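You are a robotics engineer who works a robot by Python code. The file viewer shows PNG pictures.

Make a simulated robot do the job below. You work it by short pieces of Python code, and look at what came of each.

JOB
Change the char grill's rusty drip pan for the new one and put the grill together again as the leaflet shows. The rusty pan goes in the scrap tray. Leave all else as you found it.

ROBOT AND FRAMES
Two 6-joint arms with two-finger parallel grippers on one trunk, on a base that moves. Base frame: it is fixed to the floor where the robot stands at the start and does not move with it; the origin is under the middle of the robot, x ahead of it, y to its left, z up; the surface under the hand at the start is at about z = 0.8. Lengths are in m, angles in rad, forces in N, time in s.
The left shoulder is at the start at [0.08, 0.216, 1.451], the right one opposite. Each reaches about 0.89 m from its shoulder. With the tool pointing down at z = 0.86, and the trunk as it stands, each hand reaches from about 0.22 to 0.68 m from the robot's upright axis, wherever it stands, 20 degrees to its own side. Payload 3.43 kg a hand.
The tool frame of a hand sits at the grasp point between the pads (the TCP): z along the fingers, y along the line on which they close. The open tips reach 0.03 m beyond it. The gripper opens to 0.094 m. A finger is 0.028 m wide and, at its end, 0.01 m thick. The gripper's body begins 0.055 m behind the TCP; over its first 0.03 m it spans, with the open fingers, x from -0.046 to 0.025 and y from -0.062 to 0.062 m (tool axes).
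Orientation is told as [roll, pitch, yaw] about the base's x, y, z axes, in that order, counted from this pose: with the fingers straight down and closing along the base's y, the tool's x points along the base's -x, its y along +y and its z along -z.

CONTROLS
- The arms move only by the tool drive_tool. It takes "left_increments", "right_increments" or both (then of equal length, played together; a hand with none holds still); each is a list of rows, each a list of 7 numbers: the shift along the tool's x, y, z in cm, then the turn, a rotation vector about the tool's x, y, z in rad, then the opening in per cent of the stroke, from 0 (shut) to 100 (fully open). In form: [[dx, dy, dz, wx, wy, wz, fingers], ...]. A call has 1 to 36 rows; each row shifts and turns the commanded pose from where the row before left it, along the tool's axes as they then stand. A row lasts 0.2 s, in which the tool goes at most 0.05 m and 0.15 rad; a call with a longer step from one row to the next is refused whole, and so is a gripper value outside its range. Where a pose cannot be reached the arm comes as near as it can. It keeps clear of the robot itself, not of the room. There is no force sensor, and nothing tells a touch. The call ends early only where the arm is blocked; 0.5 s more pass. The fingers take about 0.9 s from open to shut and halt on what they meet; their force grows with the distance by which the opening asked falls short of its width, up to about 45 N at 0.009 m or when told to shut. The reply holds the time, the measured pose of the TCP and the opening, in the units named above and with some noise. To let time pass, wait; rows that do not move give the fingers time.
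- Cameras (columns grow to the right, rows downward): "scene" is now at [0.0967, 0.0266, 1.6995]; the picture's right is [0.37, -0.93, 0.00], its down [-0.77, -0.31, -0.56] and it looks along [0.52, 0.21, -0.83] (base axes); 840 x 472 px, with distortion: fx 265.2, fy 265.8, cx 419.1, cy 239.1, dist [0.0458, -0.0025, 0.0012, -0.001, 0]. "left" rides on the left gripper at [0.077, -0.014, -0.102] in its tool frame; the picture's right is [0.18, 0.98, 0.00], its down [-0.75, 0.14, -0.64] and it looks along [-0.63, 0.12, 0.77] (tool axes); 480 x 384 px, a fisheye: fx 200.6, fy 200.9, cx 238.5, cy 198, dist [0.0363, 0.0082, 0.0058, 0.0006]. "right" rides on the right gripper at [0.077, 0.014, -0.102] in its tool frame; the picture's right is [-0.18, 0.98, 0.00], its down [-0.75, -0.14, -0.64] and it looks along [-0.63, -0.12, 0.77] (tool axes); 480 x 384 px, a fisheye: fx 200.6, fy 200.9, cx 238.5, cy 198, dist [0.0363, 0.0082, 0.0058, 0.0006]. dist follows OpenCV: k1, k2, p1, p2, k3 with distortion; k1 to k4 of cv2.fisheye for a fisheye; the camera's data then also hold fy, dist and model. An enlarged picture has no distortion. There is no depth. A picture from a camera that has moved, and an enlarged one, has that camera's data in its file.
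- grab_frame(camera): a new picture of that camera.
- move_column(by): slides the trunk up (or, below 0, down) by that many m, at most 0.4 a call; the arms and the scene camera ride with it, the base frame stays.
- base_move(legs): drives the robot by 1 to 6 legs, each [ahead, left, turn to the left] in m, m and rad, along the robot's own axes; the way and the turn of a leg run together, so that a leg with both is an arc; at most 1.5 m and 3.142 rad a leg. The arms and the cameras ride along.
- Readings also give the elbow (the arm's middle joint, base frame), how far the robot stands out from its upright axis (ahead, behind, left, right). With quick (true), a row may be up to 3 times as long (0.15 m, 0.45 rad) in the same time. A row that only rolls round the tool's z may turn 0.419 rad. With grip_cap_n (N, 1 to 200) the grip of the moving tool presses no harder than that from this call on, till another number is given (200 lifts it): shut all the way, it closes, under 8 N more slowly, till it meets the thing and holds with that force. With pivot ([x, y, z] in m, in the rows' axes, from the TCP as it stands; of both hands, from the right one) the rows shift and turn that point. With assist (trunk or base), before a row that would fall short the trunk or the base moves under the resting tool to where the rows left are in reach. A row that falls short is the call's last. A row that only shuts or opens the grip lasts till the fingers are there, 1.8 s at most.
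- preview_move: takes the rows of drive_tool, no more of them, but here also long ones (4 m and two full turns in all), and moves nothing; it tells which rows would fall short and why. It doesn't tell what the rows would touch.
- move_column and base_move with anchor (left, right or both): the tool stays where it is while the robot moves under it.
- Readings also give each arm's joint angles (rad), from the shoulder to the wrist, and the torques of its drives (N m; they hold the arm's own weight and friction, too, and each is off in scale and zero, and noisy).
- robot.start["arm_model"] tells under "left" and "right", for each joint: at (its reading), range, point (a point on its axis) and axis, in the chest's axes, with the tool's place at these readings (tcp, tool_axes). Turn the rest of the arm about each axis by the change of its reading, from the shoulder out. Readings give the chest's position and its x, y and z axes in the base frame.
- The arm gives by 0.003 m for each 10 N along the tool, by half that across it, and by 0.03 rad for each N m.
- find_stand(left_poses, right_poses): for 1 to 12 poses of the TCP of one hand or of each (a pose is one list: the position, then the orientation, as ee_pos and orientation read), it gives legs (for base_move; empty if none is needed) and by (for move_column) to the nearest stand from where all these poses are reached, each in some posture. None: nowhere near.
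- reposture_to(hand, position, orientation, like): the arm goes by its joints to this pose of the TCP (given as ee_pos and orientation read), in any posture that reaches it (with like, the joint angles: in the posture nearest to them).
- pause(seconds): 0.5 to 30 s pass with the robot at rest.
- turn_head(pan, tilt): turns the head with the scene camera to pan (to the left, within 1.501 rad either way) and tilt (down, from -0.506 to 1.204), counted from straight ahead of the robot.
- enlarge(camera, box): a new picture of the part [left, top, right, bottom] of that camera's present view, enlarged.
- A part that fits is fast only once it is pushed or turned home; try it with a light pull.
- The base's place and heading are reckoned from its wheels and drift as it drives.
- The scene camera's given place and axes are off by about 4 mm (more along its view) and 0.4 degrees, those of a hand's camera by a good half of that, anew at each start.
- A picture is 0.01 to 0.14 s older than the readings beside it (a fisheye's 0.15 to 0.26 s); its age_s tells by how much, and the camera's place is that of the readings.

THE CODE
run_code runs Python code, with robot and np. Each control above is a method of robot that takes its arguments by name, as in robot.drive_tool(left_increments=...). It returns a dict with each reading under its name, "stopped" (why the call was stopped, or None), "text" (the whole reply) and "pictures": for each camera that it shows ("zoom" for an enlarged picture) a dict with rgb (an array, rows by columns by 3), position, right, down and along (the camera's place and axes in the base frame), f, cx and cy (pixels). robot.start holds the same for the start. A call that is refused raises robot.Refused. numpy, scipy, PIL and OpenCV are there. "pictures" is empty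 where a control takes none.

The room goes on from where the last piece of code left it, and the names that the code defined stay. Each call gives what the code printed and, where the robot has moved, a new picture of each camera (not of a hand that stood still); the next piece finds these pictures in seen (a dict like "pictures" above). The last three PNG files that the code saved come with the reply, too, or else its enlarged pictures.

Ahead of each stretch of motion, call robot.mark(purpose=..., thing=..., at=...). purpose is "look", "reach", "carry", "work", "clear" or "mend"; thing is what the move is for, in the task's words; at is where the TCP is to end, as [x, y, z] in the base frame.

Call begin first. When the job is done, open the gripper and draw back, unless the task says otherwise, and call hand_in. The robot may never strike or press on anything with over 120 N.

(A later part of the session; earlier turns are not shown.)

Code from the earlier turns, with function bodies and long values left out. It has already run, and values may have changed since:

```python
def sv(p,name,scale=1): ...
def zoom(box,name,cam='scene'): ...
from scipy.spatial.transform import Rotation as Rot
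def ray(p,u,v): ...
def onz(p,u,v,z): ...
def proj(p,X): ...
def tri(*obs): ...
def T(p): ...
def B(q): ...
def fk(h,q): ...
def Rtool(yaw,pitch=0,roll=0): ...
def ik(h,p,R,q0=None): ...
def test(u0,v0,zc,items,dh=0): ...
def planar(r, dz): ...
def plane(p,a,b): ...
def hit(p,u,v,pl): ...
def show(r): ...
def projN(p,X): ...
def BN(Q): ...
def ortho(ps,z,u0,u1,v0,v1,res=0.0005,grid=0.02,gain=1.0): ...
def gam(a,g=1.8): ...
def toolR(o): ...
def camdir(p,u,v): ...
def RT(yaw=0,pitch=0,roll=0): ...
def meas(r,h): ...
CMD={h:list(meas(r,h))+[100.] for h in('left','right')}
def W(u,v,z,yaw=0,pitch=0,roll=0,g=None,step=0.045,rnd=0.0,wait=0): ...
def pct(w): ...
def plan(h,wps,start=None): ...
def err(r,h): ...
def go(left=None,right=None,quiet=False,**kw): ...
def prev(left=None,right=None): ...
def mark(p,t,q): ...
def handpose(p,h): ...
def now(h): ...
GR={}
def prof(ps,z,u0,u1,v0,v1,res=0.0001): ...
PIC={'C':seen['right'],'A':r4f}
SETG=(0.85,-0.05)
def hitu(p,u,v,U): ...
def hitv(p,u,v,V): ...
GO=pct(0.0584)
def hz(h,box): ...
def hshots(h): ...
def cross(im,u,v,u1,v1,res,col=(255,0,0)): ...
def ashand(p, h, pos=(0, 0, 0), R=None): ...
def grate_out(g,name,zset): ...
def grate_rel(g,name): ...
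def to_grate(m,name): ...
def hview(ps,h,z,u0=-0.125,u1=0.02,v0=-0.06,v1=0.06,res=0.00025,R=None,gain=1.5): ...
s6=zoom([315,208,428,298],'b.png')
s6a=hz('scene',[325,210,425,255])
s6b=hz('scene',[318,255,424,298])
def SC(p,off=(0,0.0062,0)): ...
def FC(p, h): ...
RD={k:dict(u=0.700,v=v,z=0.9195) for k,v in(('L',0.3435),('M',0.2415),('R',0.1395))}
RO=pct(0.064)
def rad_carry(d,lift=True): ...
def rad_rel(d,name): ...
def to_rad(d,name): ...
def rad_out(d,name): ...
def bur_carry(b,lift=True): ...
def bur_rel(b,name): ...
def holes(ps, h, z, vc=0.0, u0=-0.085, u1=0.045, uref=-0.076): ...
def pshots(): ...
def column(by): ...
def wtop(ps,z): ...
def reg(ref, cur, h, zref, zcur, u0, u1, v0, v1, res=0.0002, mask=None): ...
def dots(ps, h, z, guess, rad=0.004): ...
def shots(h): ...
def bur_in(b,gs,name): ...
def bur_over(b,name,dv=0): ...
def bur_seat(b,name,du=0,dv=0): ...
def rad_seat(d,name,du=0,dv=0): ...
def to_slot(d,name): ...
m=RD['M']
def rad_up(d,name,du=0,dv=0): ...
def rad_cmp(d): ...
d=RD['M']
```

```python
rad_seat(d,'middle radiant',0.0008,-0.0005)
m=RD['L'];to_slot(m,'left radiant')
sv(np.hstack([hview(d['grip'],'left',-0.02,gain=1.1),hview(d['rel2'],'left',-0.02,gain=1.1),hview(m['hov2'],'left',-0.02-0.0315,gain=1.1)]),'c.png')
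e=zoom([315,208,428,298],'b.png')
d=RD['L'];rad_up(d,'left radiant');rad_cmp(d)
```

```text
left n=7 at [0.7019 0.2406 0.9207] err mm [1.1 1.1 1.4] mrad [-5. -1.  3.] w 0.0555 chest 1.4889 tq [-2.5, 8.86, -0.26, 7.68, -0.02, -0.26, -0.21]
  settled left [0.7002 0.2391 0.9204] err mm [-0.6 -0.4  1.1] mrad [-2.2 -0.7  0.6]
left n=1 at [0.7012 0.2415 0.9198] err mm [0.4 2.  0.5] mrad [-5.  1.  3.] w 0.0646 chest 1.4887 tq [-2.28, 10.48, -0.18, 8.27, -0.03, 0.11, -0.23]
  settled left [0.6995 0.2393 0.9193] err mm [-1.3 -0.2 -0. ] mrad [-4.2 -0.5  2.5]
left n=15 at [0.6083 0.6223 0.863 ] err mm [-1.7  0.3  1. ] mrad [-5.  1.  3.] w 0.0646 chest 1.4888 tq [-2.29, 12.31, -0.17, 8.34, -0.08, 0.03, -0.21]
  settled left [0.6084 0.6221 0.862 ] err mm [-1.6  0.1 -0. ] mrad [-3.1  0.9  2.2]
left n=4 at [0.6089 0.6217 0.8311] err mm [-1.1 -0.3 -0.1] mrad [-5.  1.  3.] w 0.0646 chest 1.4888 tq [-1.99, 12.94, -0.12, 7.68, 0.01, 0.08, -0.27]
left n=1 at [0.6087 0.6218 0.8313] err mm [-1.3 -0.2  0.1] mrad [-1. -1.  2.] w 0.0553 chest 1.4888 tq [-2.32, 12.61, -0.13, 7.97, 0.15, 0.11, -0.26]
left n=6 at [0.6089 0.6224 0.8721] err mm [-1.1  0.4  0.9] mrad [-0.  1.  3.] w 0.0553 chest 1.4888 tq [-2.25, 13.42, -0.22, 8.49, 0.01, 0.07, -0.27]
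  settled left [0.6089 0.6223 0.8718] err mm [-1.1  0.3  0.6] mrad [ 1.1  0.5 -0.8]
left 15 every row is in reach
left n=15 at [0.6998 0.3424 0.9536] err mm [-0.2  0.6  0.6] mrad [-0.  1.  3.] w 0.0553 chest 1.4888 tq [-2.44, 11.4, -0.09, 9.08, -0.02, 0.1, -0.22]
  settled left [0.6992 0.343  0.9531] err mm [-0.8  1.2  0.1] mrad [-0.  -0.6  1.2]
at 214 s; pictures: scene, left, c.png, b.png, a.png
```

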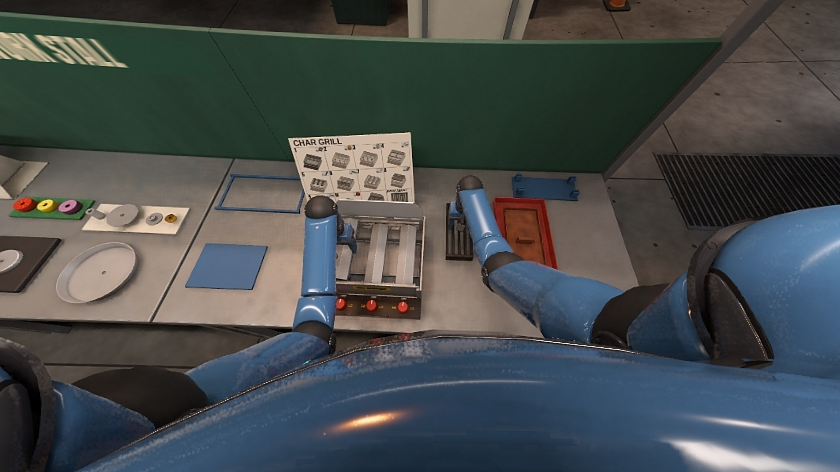

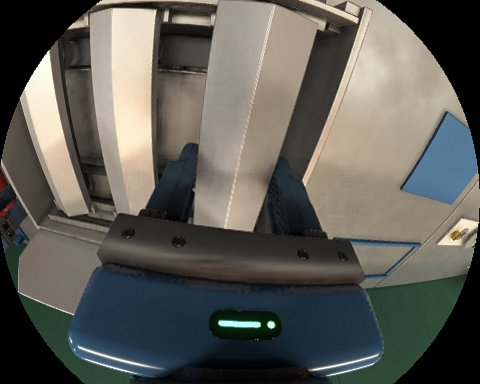

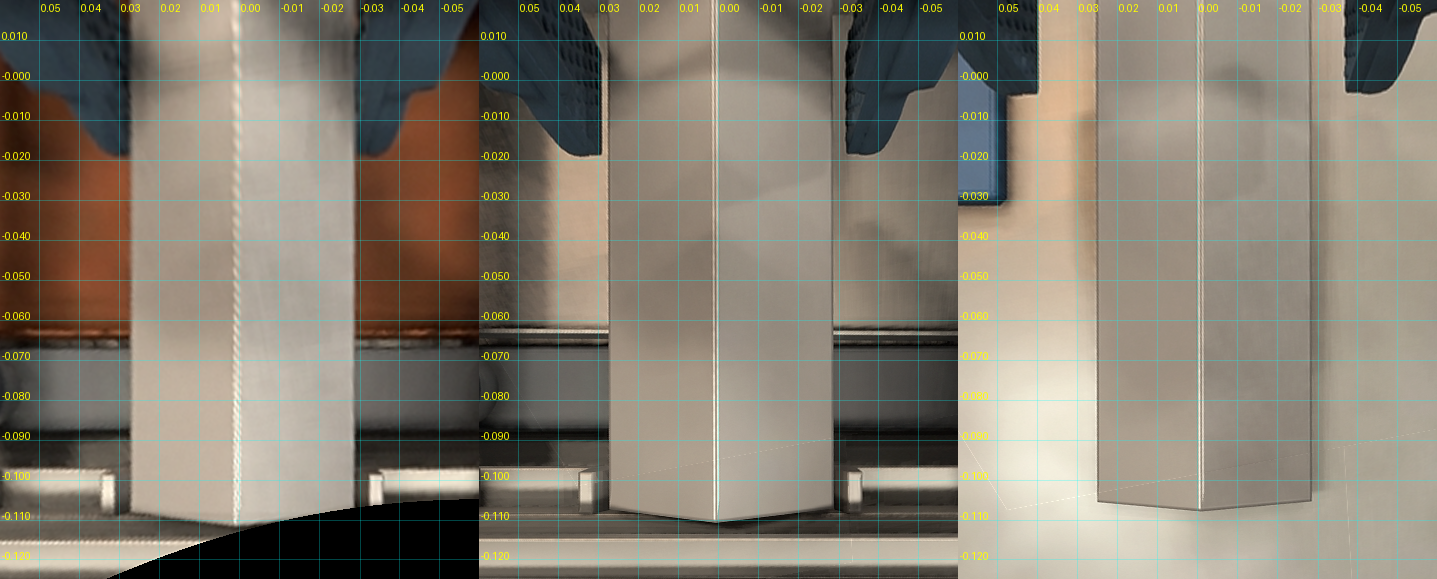

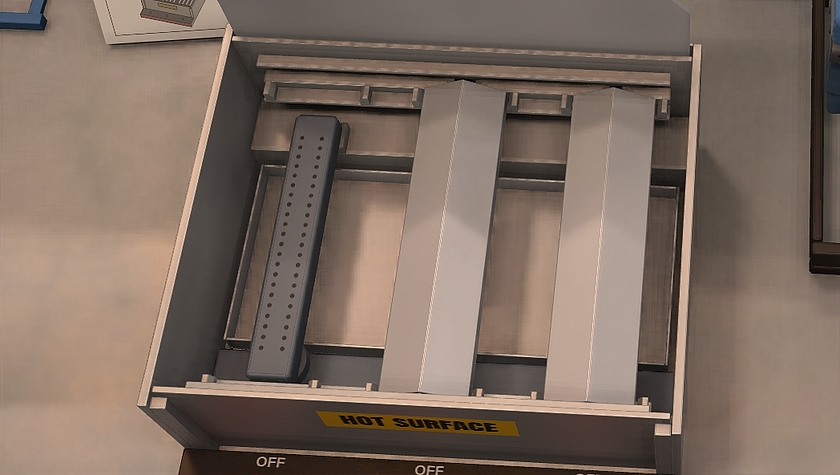

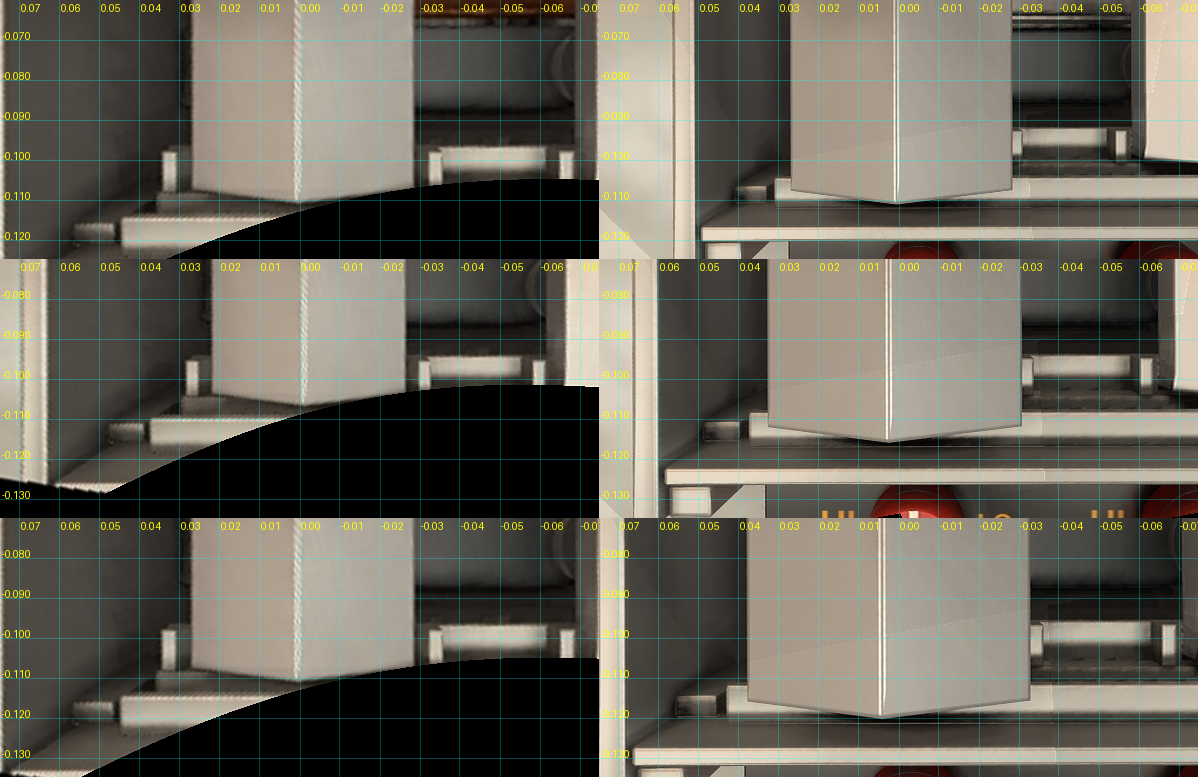

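```python
rad_seat(d,'left radiant',0.0012,-0.0005)
c0=T(CMD['left'][0]);PARKL=(0.60,0.58,1.0)
mark('clear','left radiant',PARKL)
r=go(left=[W(c0[0],c0[1],0.992,0,step=0.025,rnd=0.02),W(*PARKL,0,g=100)])
s11=zoom([315,208,428,298],'b.png')
s11a=hz('scene',[325,210,425,255]);s11b=hz('scene',[318,255,424,298])
A=np.array(ortho([SC(s6a),SC(s6b),SC(s6)],0.90,0.58,0.84,0.10,0.385,0.0004,grid=0.02,gain=1.1));C=np.array(ortho([SC(s11a),SC(s11b),SC(s11)],0.90,0.58,0.84,0.10,0.385,0.0004,grid=0.02,gain=1.1))
sv(np.hstack([A,C]),'c.png')
l=GR['L'];l['hov2']=shots('right')
sv(np.hstack([hview(d['rel2'],'left',-0.02,gain=1.1),hview(l['held'],'right',-0.0205),hview(l['hov2'],'right',-0.0205-0.0225)]),'a.png')
```

```text
left n=7 at [0.7017 0.3422 0.9207] err mm [0.5 0.9 1.4] mrad [-2.  1.  0.] w 0.0553 chest 1.4889 tq [-2.14, 9.07, -0.2, 6.15, -0.04, -0.2, -0.25]
  settled left [0.7013 0.3418 0.921 ] err mm [0.1 0.5 1.7] mrad [-2.8 -0.5 -0.7]
left n=1 at [0.7003 0.3428 0.9199] err mm [-0.9  1.5  0.6] mrad [-4.  1.  0.] w 0.0646 chest 1.4887 tq [-2.35, 9.83, -0.17, 8.78, -0.02, 0.07, -0.23]
  settled left [0.6995 0.3418 0.9183] err mm [-1.7  0.5 -1. ] mrad [-2.6  0.9  0. ]
left n=10 at [0.5992 0.5816 1.0004] err mm [-0.8  1.6  0.4] mrad [ 1. -3.  0.] w 0.0916 chest 1.4888 tq [-2.24, 10.63, -0.26, 7.95, -0.06, 0.08, -0.28]
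  settled right [ 0.8488 -0.0495  0.8756] err mm [-1.2  0.5  0.6] mrad [-0.2  4.8 -3.8]
at 219 s; pictures: scene, left, b.png, c.png, a.png
```

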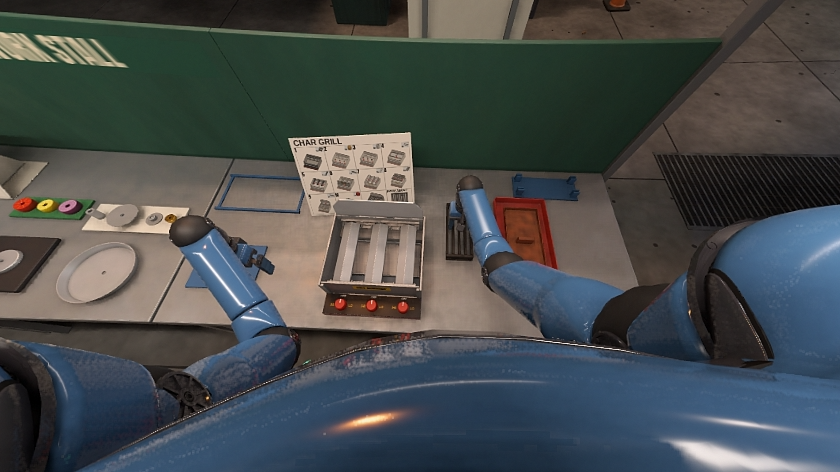

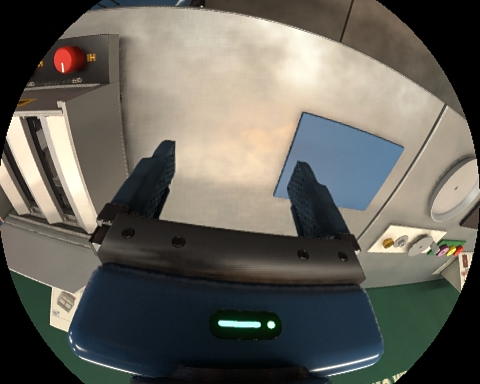

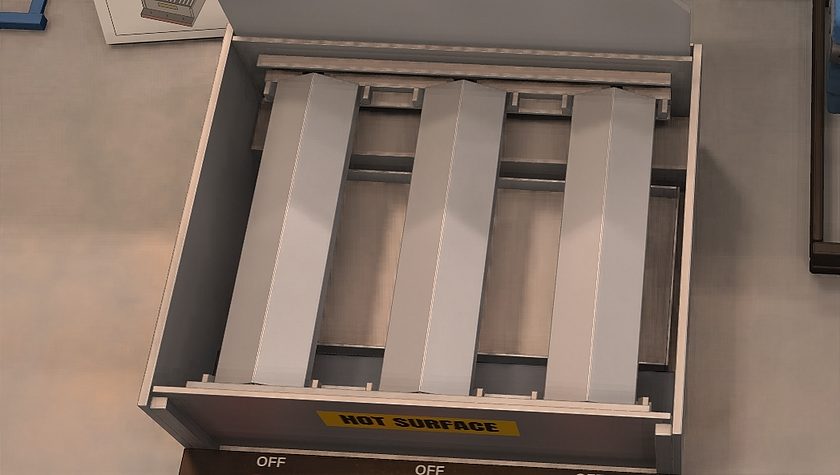

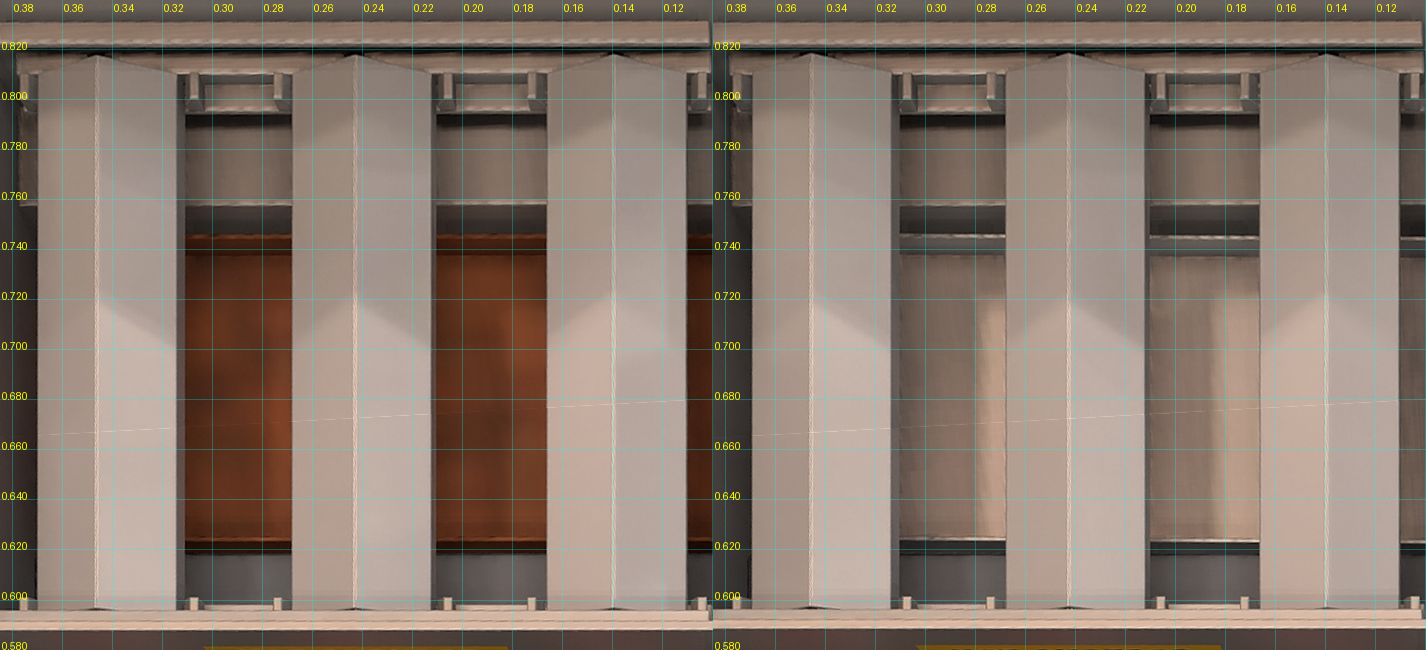

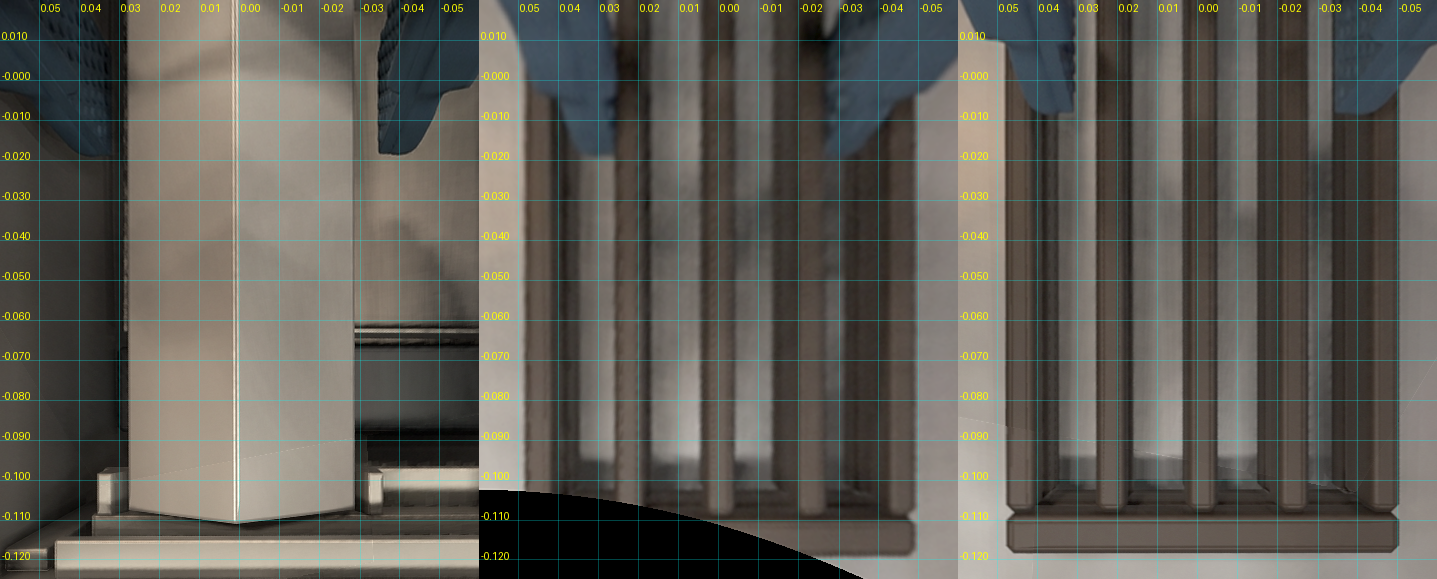

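```python
def grate_up(g,name,z,du=0,dv=0):
    q=(SETG[0]+du,SETG[1]+dv,z);mark('reach',name,q)
    r=go(right=[W(*q,0.002,step=0.011)]);t,Rt=now('right')[1:]
    assert T(t)[2]-z<0.004
    r=go(right=[W(*q,0.002,g=0)])
    assert 0.051<r['right_width']<0.056
    mark('carry',name,(g['u'],g['v'],g['z']))
    r=go(right=[W(q[0],q[1],z+0.04,0.002,step=0.01)]);g['lift2']=shots('right')
    assert 0.051<r['right_width']<0.056
def grate_over(g,v):
    wp=[W(0.705,-0.03,0.99,0.002,rnd=0.04,step=0.03),W(g['u'],v,0.99,0.002,rnd=0.012,step=0.038),W(g['u'],v,0.9665,0.002,step=0.014,wait=1)]
    prev(right=wp);r=go(right=wp);g['over']=shots('right')
    assert 0.051<r['right_width']<0.056
grate_up(l,'left grate',0.8525,0,-0.001)
sv(np.hstack([hview(l['held'],'right',-0.0205),hview(l['lift2'],'right',-0.0205)]),'a.png')
e=zoom([435,195,495,270],'b.png')
```

```text
right n=4 at [ 0.8503 -0.0509  0.8541] err mm [0.3 0.1 1.6] mrad [ 1.  5. -6.] w 0.0585 chest 1.4888 tq [0.86, 12.72, 0.06, 8.72, -0.13, -0.13, -0.14]
  settled right [ 0.8485 -0.0497  0.8535] err mm [-1.5  1.3  1. ] mrad [-0.   6.  -3.5]
right n=1 at [ 0.8495 -0.0512  0.8538] err mm [-0.5 -0.2  1.3] mrad [-2.  6. -6.] w 0.0538 chest 1.4887 tq [-0.04, 13.85, -0.05, 9.92, -0.09, 0.0, -0.1]
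right n=6 at [ 0.8498 -0.0503  0.8931] err mm [-0.2  0.7  0.6] mrad [-2. 10. -6.] w 0.0538 chest 1.4875 tq [-0.16, 20.02, 0.02, 16.41, -0.1, -0.07, -0.07]
  settled right [ 0.8481 -0.0509  0.8932] err mm [-1.9  0.1  0.7] mrad [-3.3  9.5 -5.2]
at 223 s; pictures: scene, right, a.png, b.png
```

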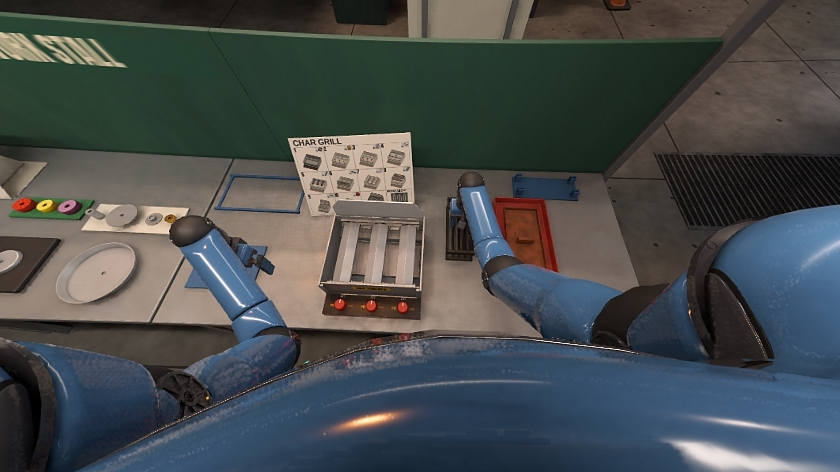

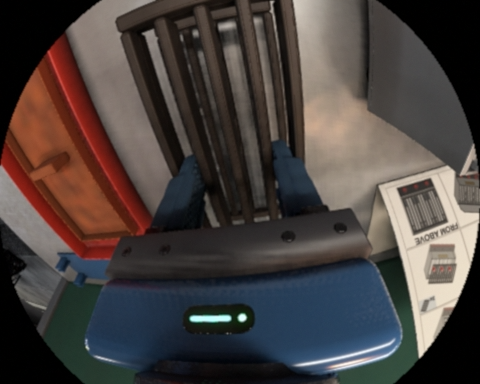

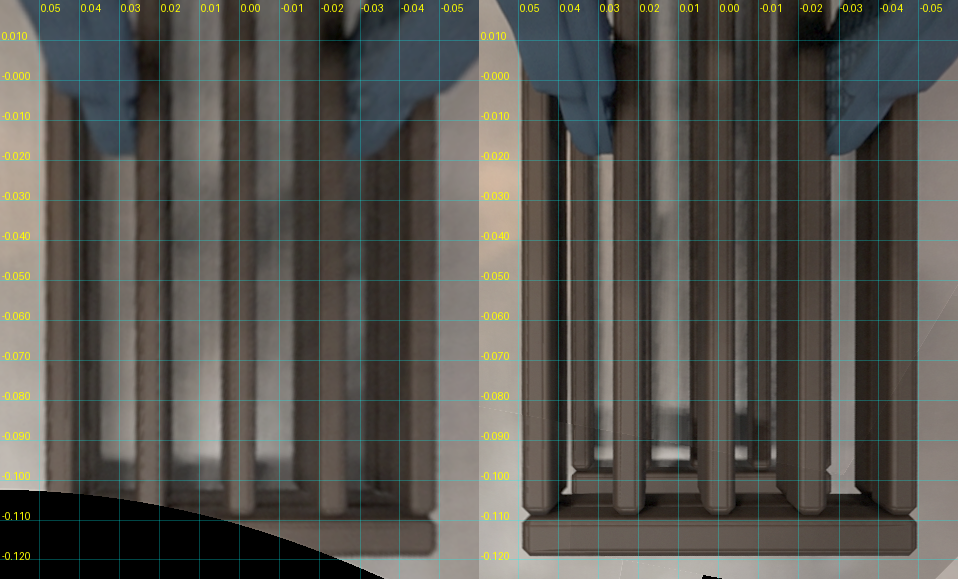

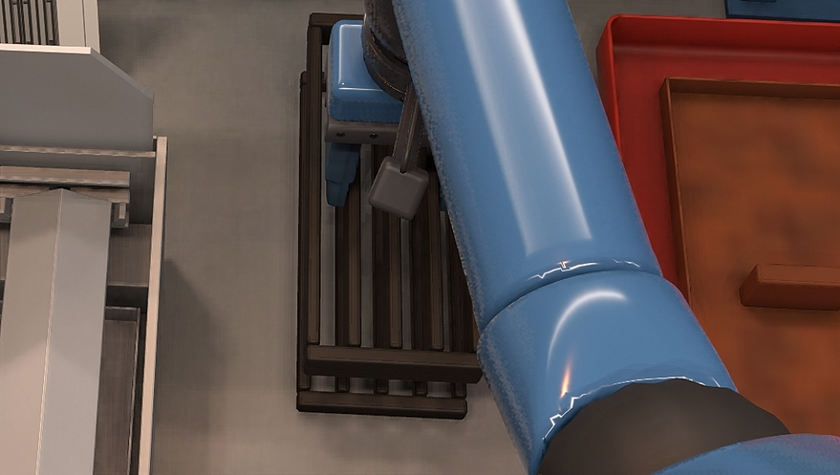

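```python
q=(SETG[0],SETG[1]-0.001)
mark('mend','left grate',(*q,0.8555))
r=go(right=[W(*q,0.8525,0.002,step=0.008)]);now('right')
r=go(right=[W(*q,0.8525,0.002,g=GO)])
r=go(right=[W(*q,0.8555,0.002,step=0.005,wait=1)]);l['down2']=shots('right')
sv(np.hstack([hview(l['held'],'right',-0.0205),hview(l['down2'],'right',-0.0205)]),'a.png')
e=zoom([435,195,495,270],'b.png')
```

```text
right n=7 at [ 0.8499 -0.0509  0.8544] err mm [-0.1  0.1  1.9] mrad [-2.  8. -6.] w 0.0538 chest 1.4875 tq [1.04, 19.71, 0.23, 16.08, -0.14, -0.25, -0.19]
  settled right [ 0.8479 -0.0502  0.8536] err mm [-2.1  0.8  1.1] mrad [-2.9  7.2 -5.2]
right n=1 at [ 0.8498 -0.0509  0.8542] err mm [-0.2  0.1  1.7] mrad [-2. -3. -5.] w 0.059 chest 1.4889 tq [0.46, 13.62, -0.19, 8.23, -0.09, 0.05, -0.12]
right n=2 at [ 0.849  -0.0507  0.8564] err mm [-1.   0.3  0.9] mrad [-3. -2. -7.] w 0.059 chest 1.4889 tq [0.7, 12.97, 0.06, 8.11, -0.12, -0.06, -0.11]
  settled right [ 0.8482 -0.0508  0.8553] err mm [-1.8  0.2 -0.2] mrad [-1.6 -1.3 -5.4]
at 227 s; pictures: scene, right, a.png, b.png
```

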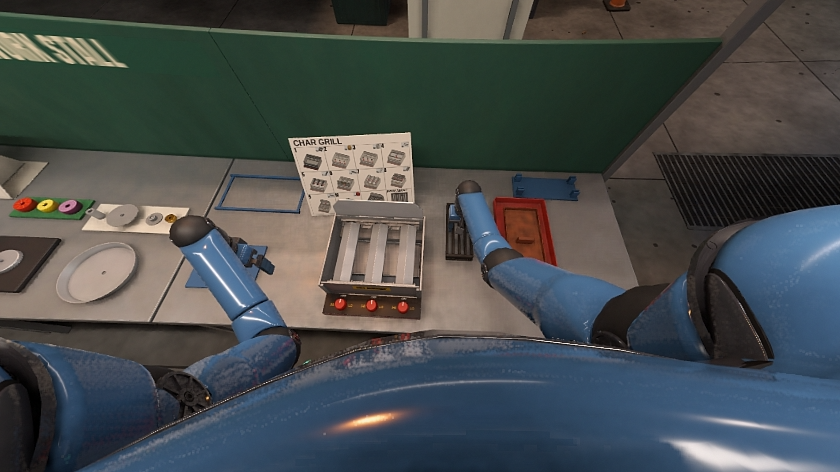

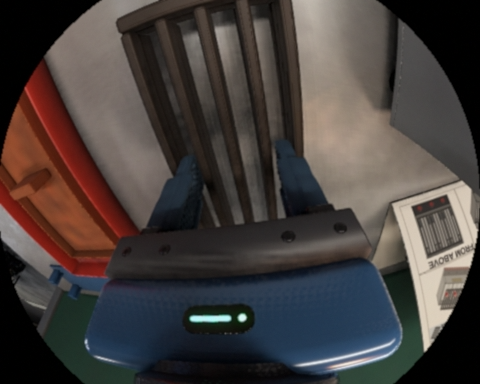

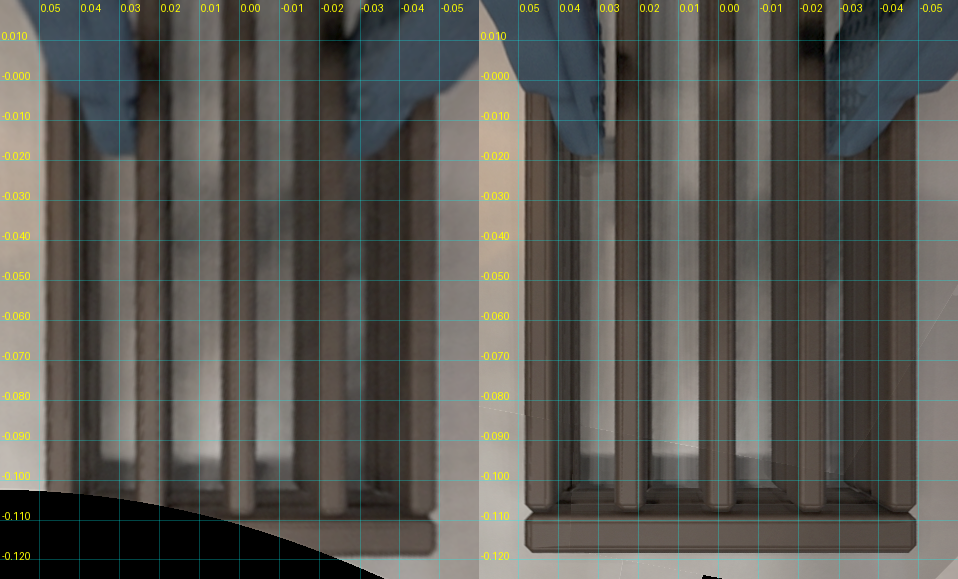

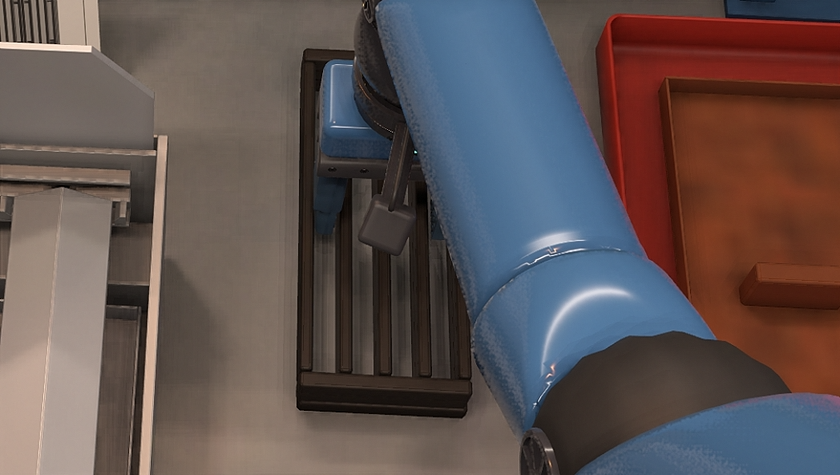

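```python
r=go(right=[W(*q,0.8572,0.002,wait=2),W(*q,0.8572,0.002,g=0)]);l['grip2']=shots('right')
assert 0.051<r['right_width']<0.056
mark('carry','left grate',(l['u'],l['v'],l['z']))
r=go(right=[W(*q,0.895,0.002,step=0.01)]);l['lift2']=shots('right')
sv(np.hstack([hview(l['held'],'right',-0.0205),hview(l['grip2'],'right',-0.0205),hview(l['lift2'],'right',-0.0205)]),'a.png')
e=zoom([435,195,495,270],'b.png')
```

```text
right n=4 at [ 0.8498 -0.0511  0.859 ] err mm [-0.2 -0.1  1.8] mrad [-3.  0. -7.] w 0.0538 chest 1.4889 tq [0.34, 13.03, 0.28, 7.44, -0.09, -0.15, -0.1]
  settled right [ 0.8491 -0.0508  0.8591] err mm [-0.9  0.2  1.9] mrad [-1.2  0.1 -4.6]
right n=5 at [ 0.8503 -0.0505  0.8961] err mm [0.3 0.5 1.1] mrad [-2.  1. -4.] w 0.0538 chest 1.4875 tq [0.83, 16.64, 0.01, 12.68, -0.04, -0.19, -0.16]
  settled right [ 0.8495 -0.0506  0.8944] err mm [-0.5  0.4 -0.6] mrad [-2.8  0.4 -5.2]
at 230 s; pictures: scene, right, a.png, b.png
```

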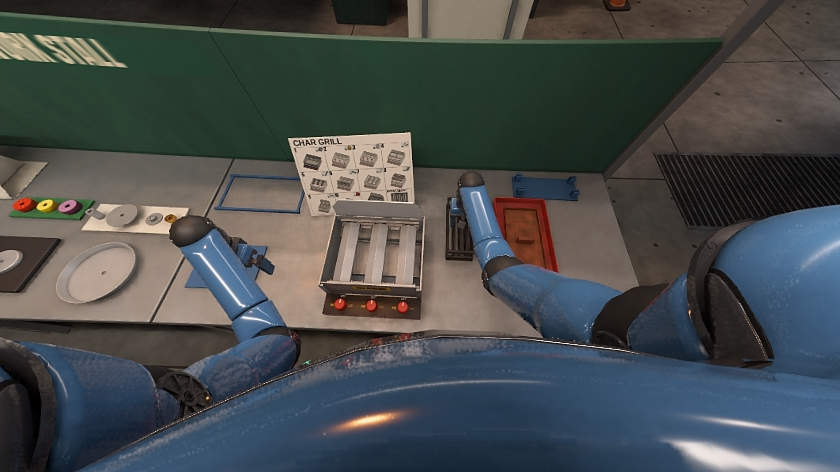

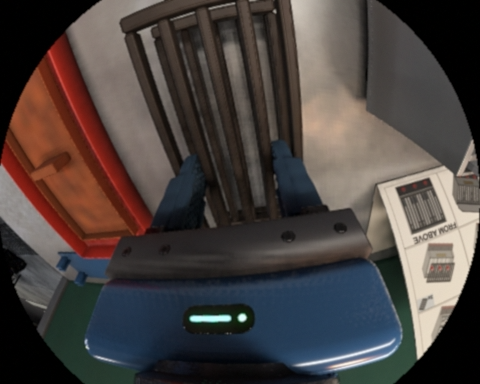

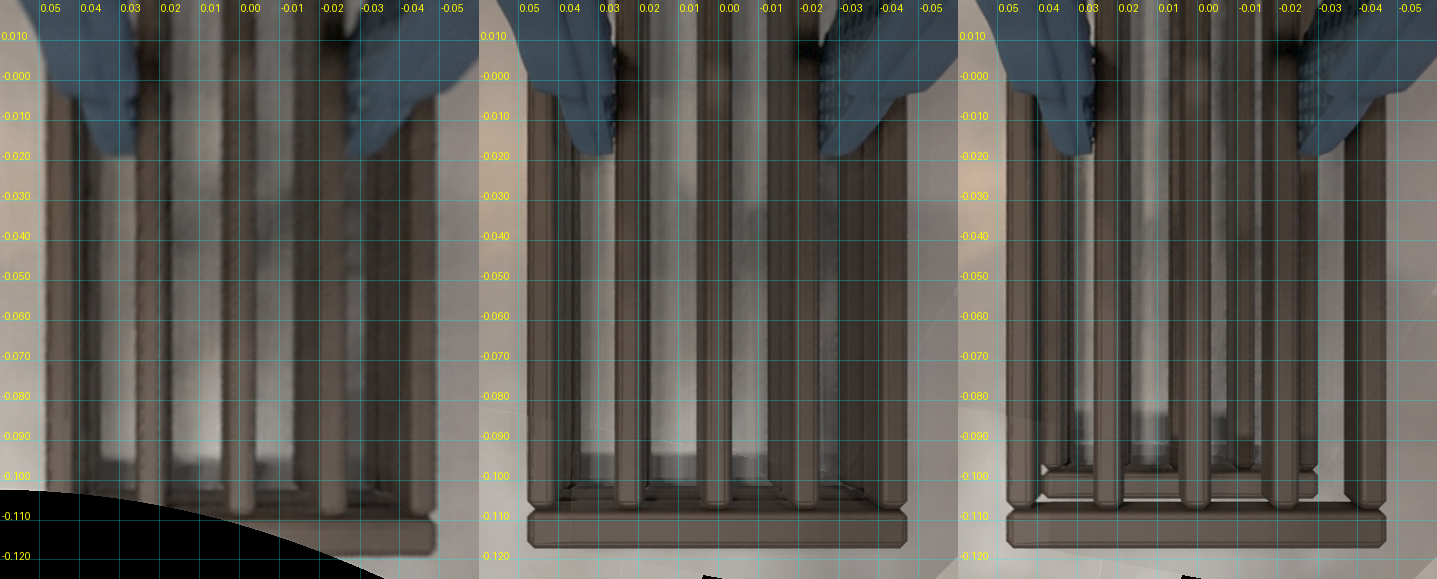

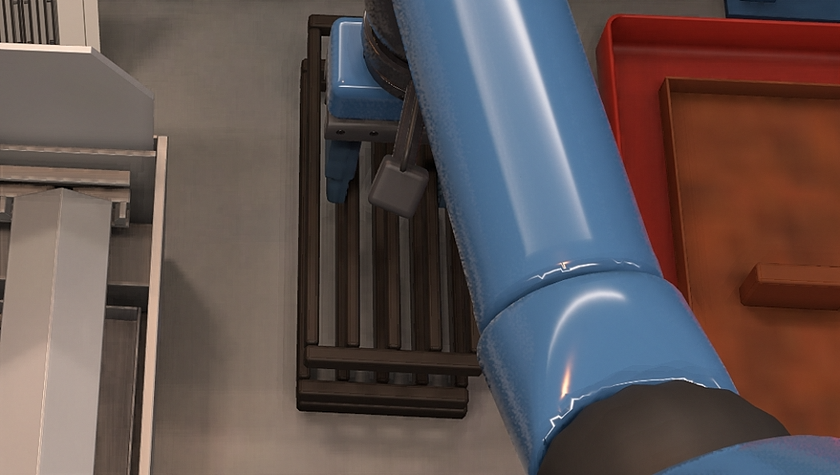

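```python
def grate_over(g,v,z=0.970):
    wp=[W(0.705,-0.03,0.993,0.002,rnd=0.04,step=0.028),W(g['u'],v,0.993,0.002,rnd=0.012,step=0.035),W(g['u'],v,z,0.002,step=0.014,wait=1)]
    prev(right=wp);r=go(right=wp);g['over']=shots('right')
    assert 0.051<r['right_width']<0.056
grate_over(l,0.3428)
def gcmp(g,ref,zref,zin,zcur):
    a=np.hstack([hview(ref,'right',zref,-0.14,-0.05,-0.07,0.07,0.0002),hview(g['over'],'right',zin,-0.14,-0.05,-0.07,0.07,0.0002)])
    b=np.hstack([hview(ref,'right',zref+0.003,-0.14,-0.05,-0.07,0.07,0.0002),hview(g['over'],'right',zcur+0.003,-0.14,-0.05,-0.07,0.07,0.0002)])
    sv(np.vstack([a,b]),'a.png')
gcmp(l,PIC['hovLz'],-0.0425,-0.024,-0.044)
e=zoom([315,208,428,298],'b.png')
```

```text
right 20 every row is in reach
right n=20 at [0.7037 0.3435 0.9716] err mm [2.7 0.7 1.6] mrad [ 2.  1. -7.] w 0.0538 chest 1.487 tq [0.37, 20.25, 0.26, 13.61, -0.12, -0.17, -0.18]
  settled right [0.703  0.3434 0.9728] err mm [2.  0.6 2.8] mrad [ 2.1  1.9 -4.2]
at 235 s; pictures: scene, right, a.png, b.png
```

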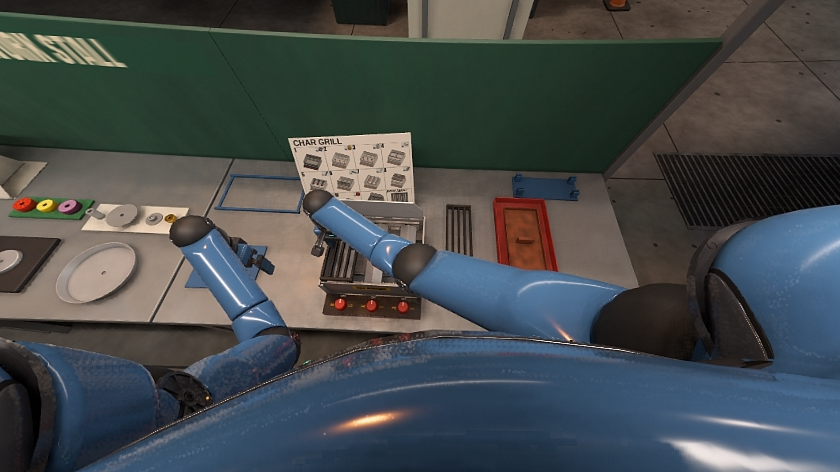

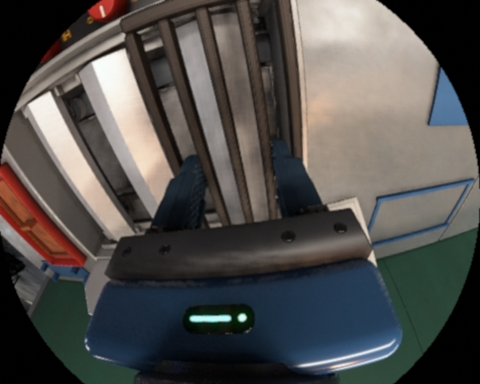

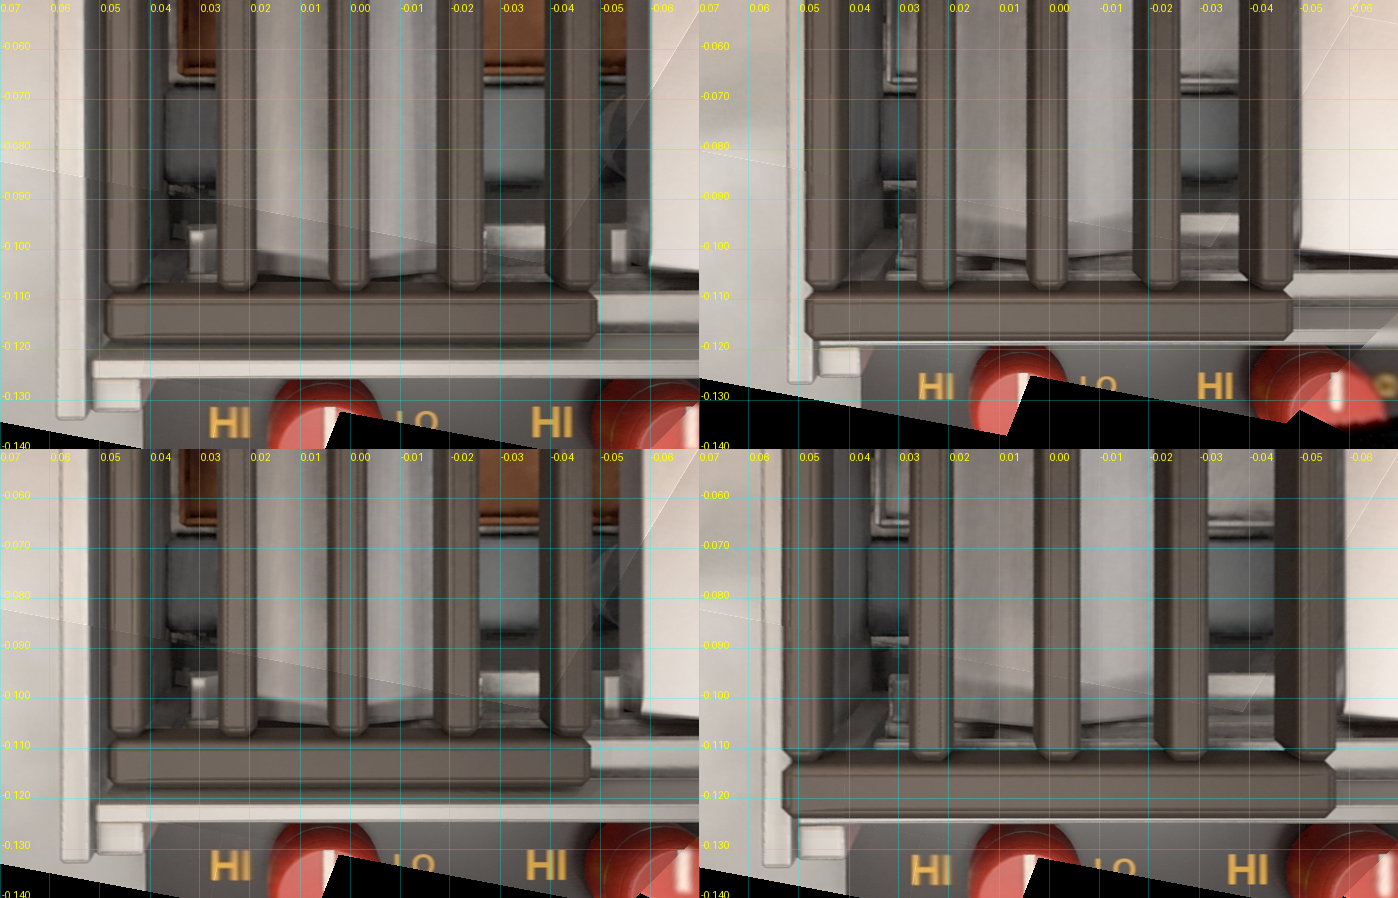

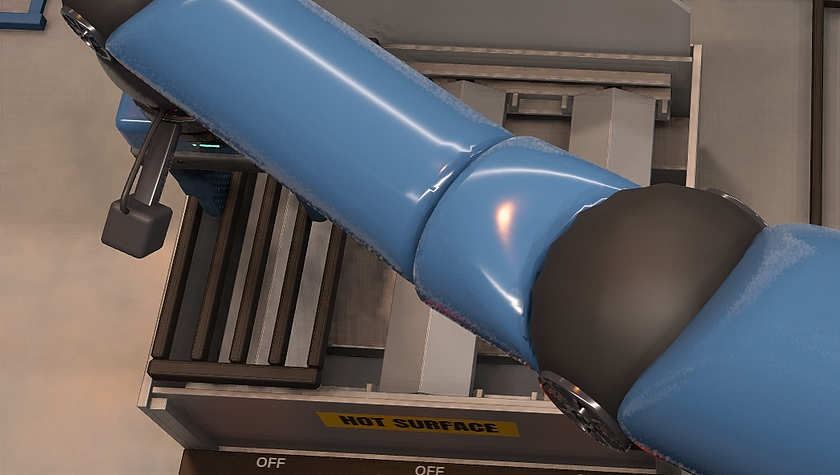

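```python
def grate_seat(g,name,u,v,z):
    r=go(right=[W(u,v,z+0.015,0.002,step=0.005,rnd=0.002),W(u,v,z,0.002,step=0.006)]);g['in']=shots('right')
    t,Rt=handpose(g['in'][-1],'right');e=T(t)[2]-z;er=Rot.from_matrix(Rt@RT().T).as_rotvec()
    assert e<0.0045 and np.abs(er).max()<0.016,(e,er)
    mark('clear',name,(u,v,0.99))
    r=go(right=[W(u,v,z,0.002,g=GO)]);g['rel2']=shots('right')
def to_stack(g,name,z):
    c0=T(CMD['right'][0]);mark('reach',name,(*q,z))
    wp=[W(c0[0],c0[1],0.992,0.002,step=0.016,rnd=0.015),W(0.72,-0.03,0.992,0.002,rnd=0.05),W(*q,0.915,0.002,rnd=0.02),W(*q,z+0.018,0.002,step=0.022,wait=1)]
    r=go(right=wp);g['hov2']=shots('right')
grate_seat(l,'left grate',0.7004,0.3426,0.9497)
m=GR['M'];to_stack(m,'middle grate',0.8445)
sv(np.hstack([hview(l['rel2'],'right',-0.0235,-0.135),hview(m['hov2'],'right',-0.022-0.018,-0.135)]),'a.png')
e=zoom([315,208,428,298],'b.png')
```

```text
right n=5 at [0.703  0.3423 0.9526] err mm [ 2.6 -0.3  2.9] mrad [-0. -1. -7.] w 0.0538 chest 1.4871 tq [-0.55, 19.02, 0.07, 11.49, 0.07, 0.01, -0.06]
  settled right [0.7019 0.344  0.953 ] err mm [1.5 1.4 3.3] mrad [-0.1 -1.  -5.7]
right n=1 at [0.7019 0.3441 0.9512] err mm [1.5 1.5 1.5] mrad [-2.  1. -5.] w 0.0587 chest 1.4866 tq [0.47, 16.17, 0.34, 9.02, -0.06, -0.12, -0.1]
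  settled right [0.7014 0.3445 0.9514] err mm [1.  1.9 1.7] mrad [-1.1 -0.8 -4.3]
right n=18 at [ 0.8489 -0.0506  0.8641] err mm [-1.1  0.4  1.6] mrad [-2.  3. -5.] w 0.0587 chest 1.4866 tq [0.9, 13.05, 0.27, 9.11, -0.06, -0.07, -0.08]
  settled right [ 0.8475 -0.0513  0.8645] err mm [-2.5 -0.3  2. ] mrad [-1.   0.4 -4.3]
at 241 s; pictures: scene, right, a.png, b.png
```

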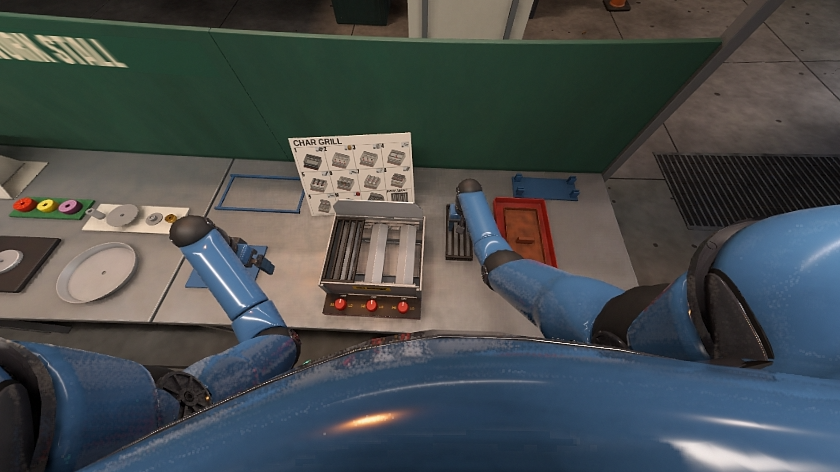

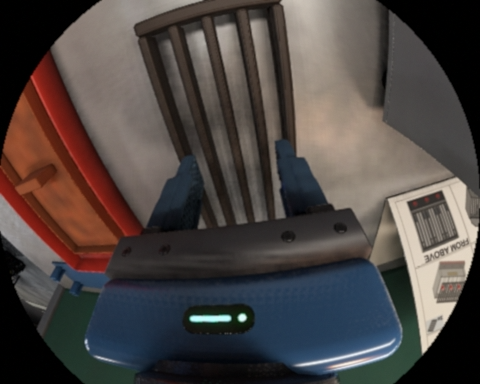

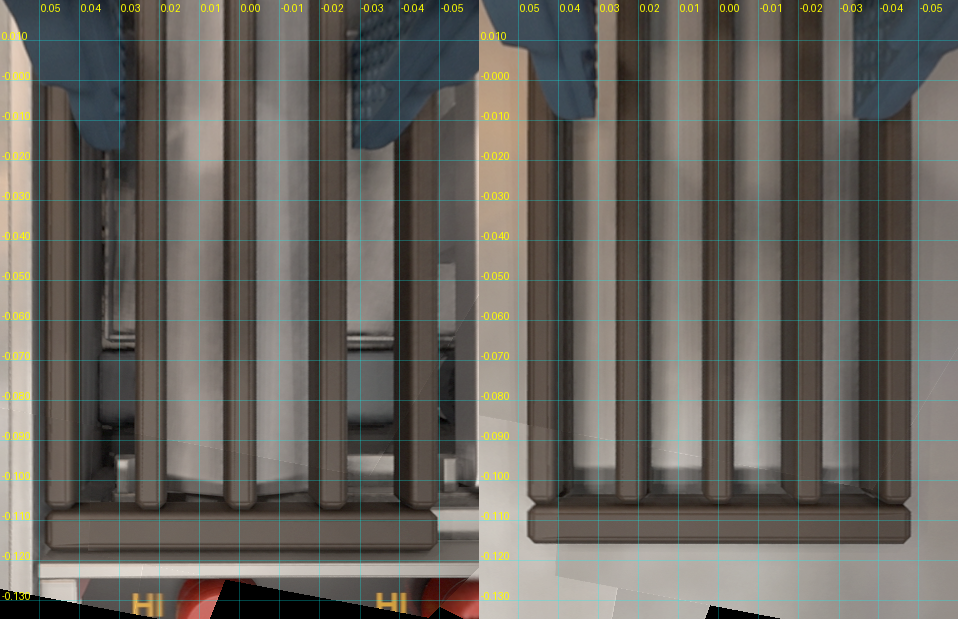

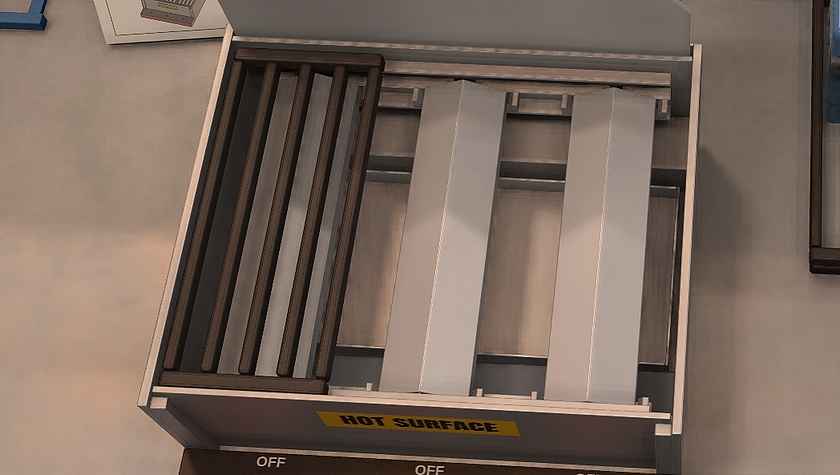

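```python
def grate_up(g,name,z,du=0,dv=0):
    qq=(q[0]+du,q[1]+dv,z)
    r=go(right=[W(*qq,0.002,step=0.009)]);t,Rt=now('right')[1:]
    assert T(t)[2]-z<0.004
    r=go(right=[W(*qq,0.002,g=0)])
    assert 0.051<r['right_width']<0.056
    mark('carry',name,(g['u'],g['v'],g['z']))
    r=go(right=[W(qq[0],qq[1],z+0.036,0.002,step=0.01)]);g['lift2']=shots('right')
    assert 0.051<r['right_width']<0.056
grate_up(m,'middle grate',0.8429,0.0012,0)
sv(hview(m['lift2'],'right',-0.0228),'a.png')
e=zoom([435,195,495,270],'b.png')
```

```text
right n=4 at [ 0.8499 -0.0521  0.8452] err mm [-1.3 -1.1  2.3] mrad [-2.  1. -5.] w 0.0587 chest 1.4866 tq [0.68, 13.49, 0.06, 7.81, -0.18, 0.0, -0.13]
  settled right [ 0.8488 -0.0504  0.8431] err mm [-2.4  0.6  0.2] mrad [-0.8 -0.5 -5.4]
right n=1 at [ 0.8508 -0.0508  0.8435] err mm [-0.4  0.2  0.6] mrad [-2.  3. -5.] w 0.0534 chest 1.4866 tq [0.46, 14.59, 0.06, 7.31, -0.47, -0.24, 0.24]
right n=5 at [ 0.8511 -0.0528  0.8806] err mm [-0.1 -1.8  1.7] mrad [-2.  2. -6.] w 0.0534 chest 1.4879 tq [0.55, 16.65, 0.41, 12.12, -0.15, 0.0, -0.13]
  settled right [ 0.8496 -0.0507  0.8788] err mm [-1.6  0.3 -0.1] mrad [-1.9  4.1 -3.7]
at 245 s; pictures: scene, right, a.png, b.png
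```

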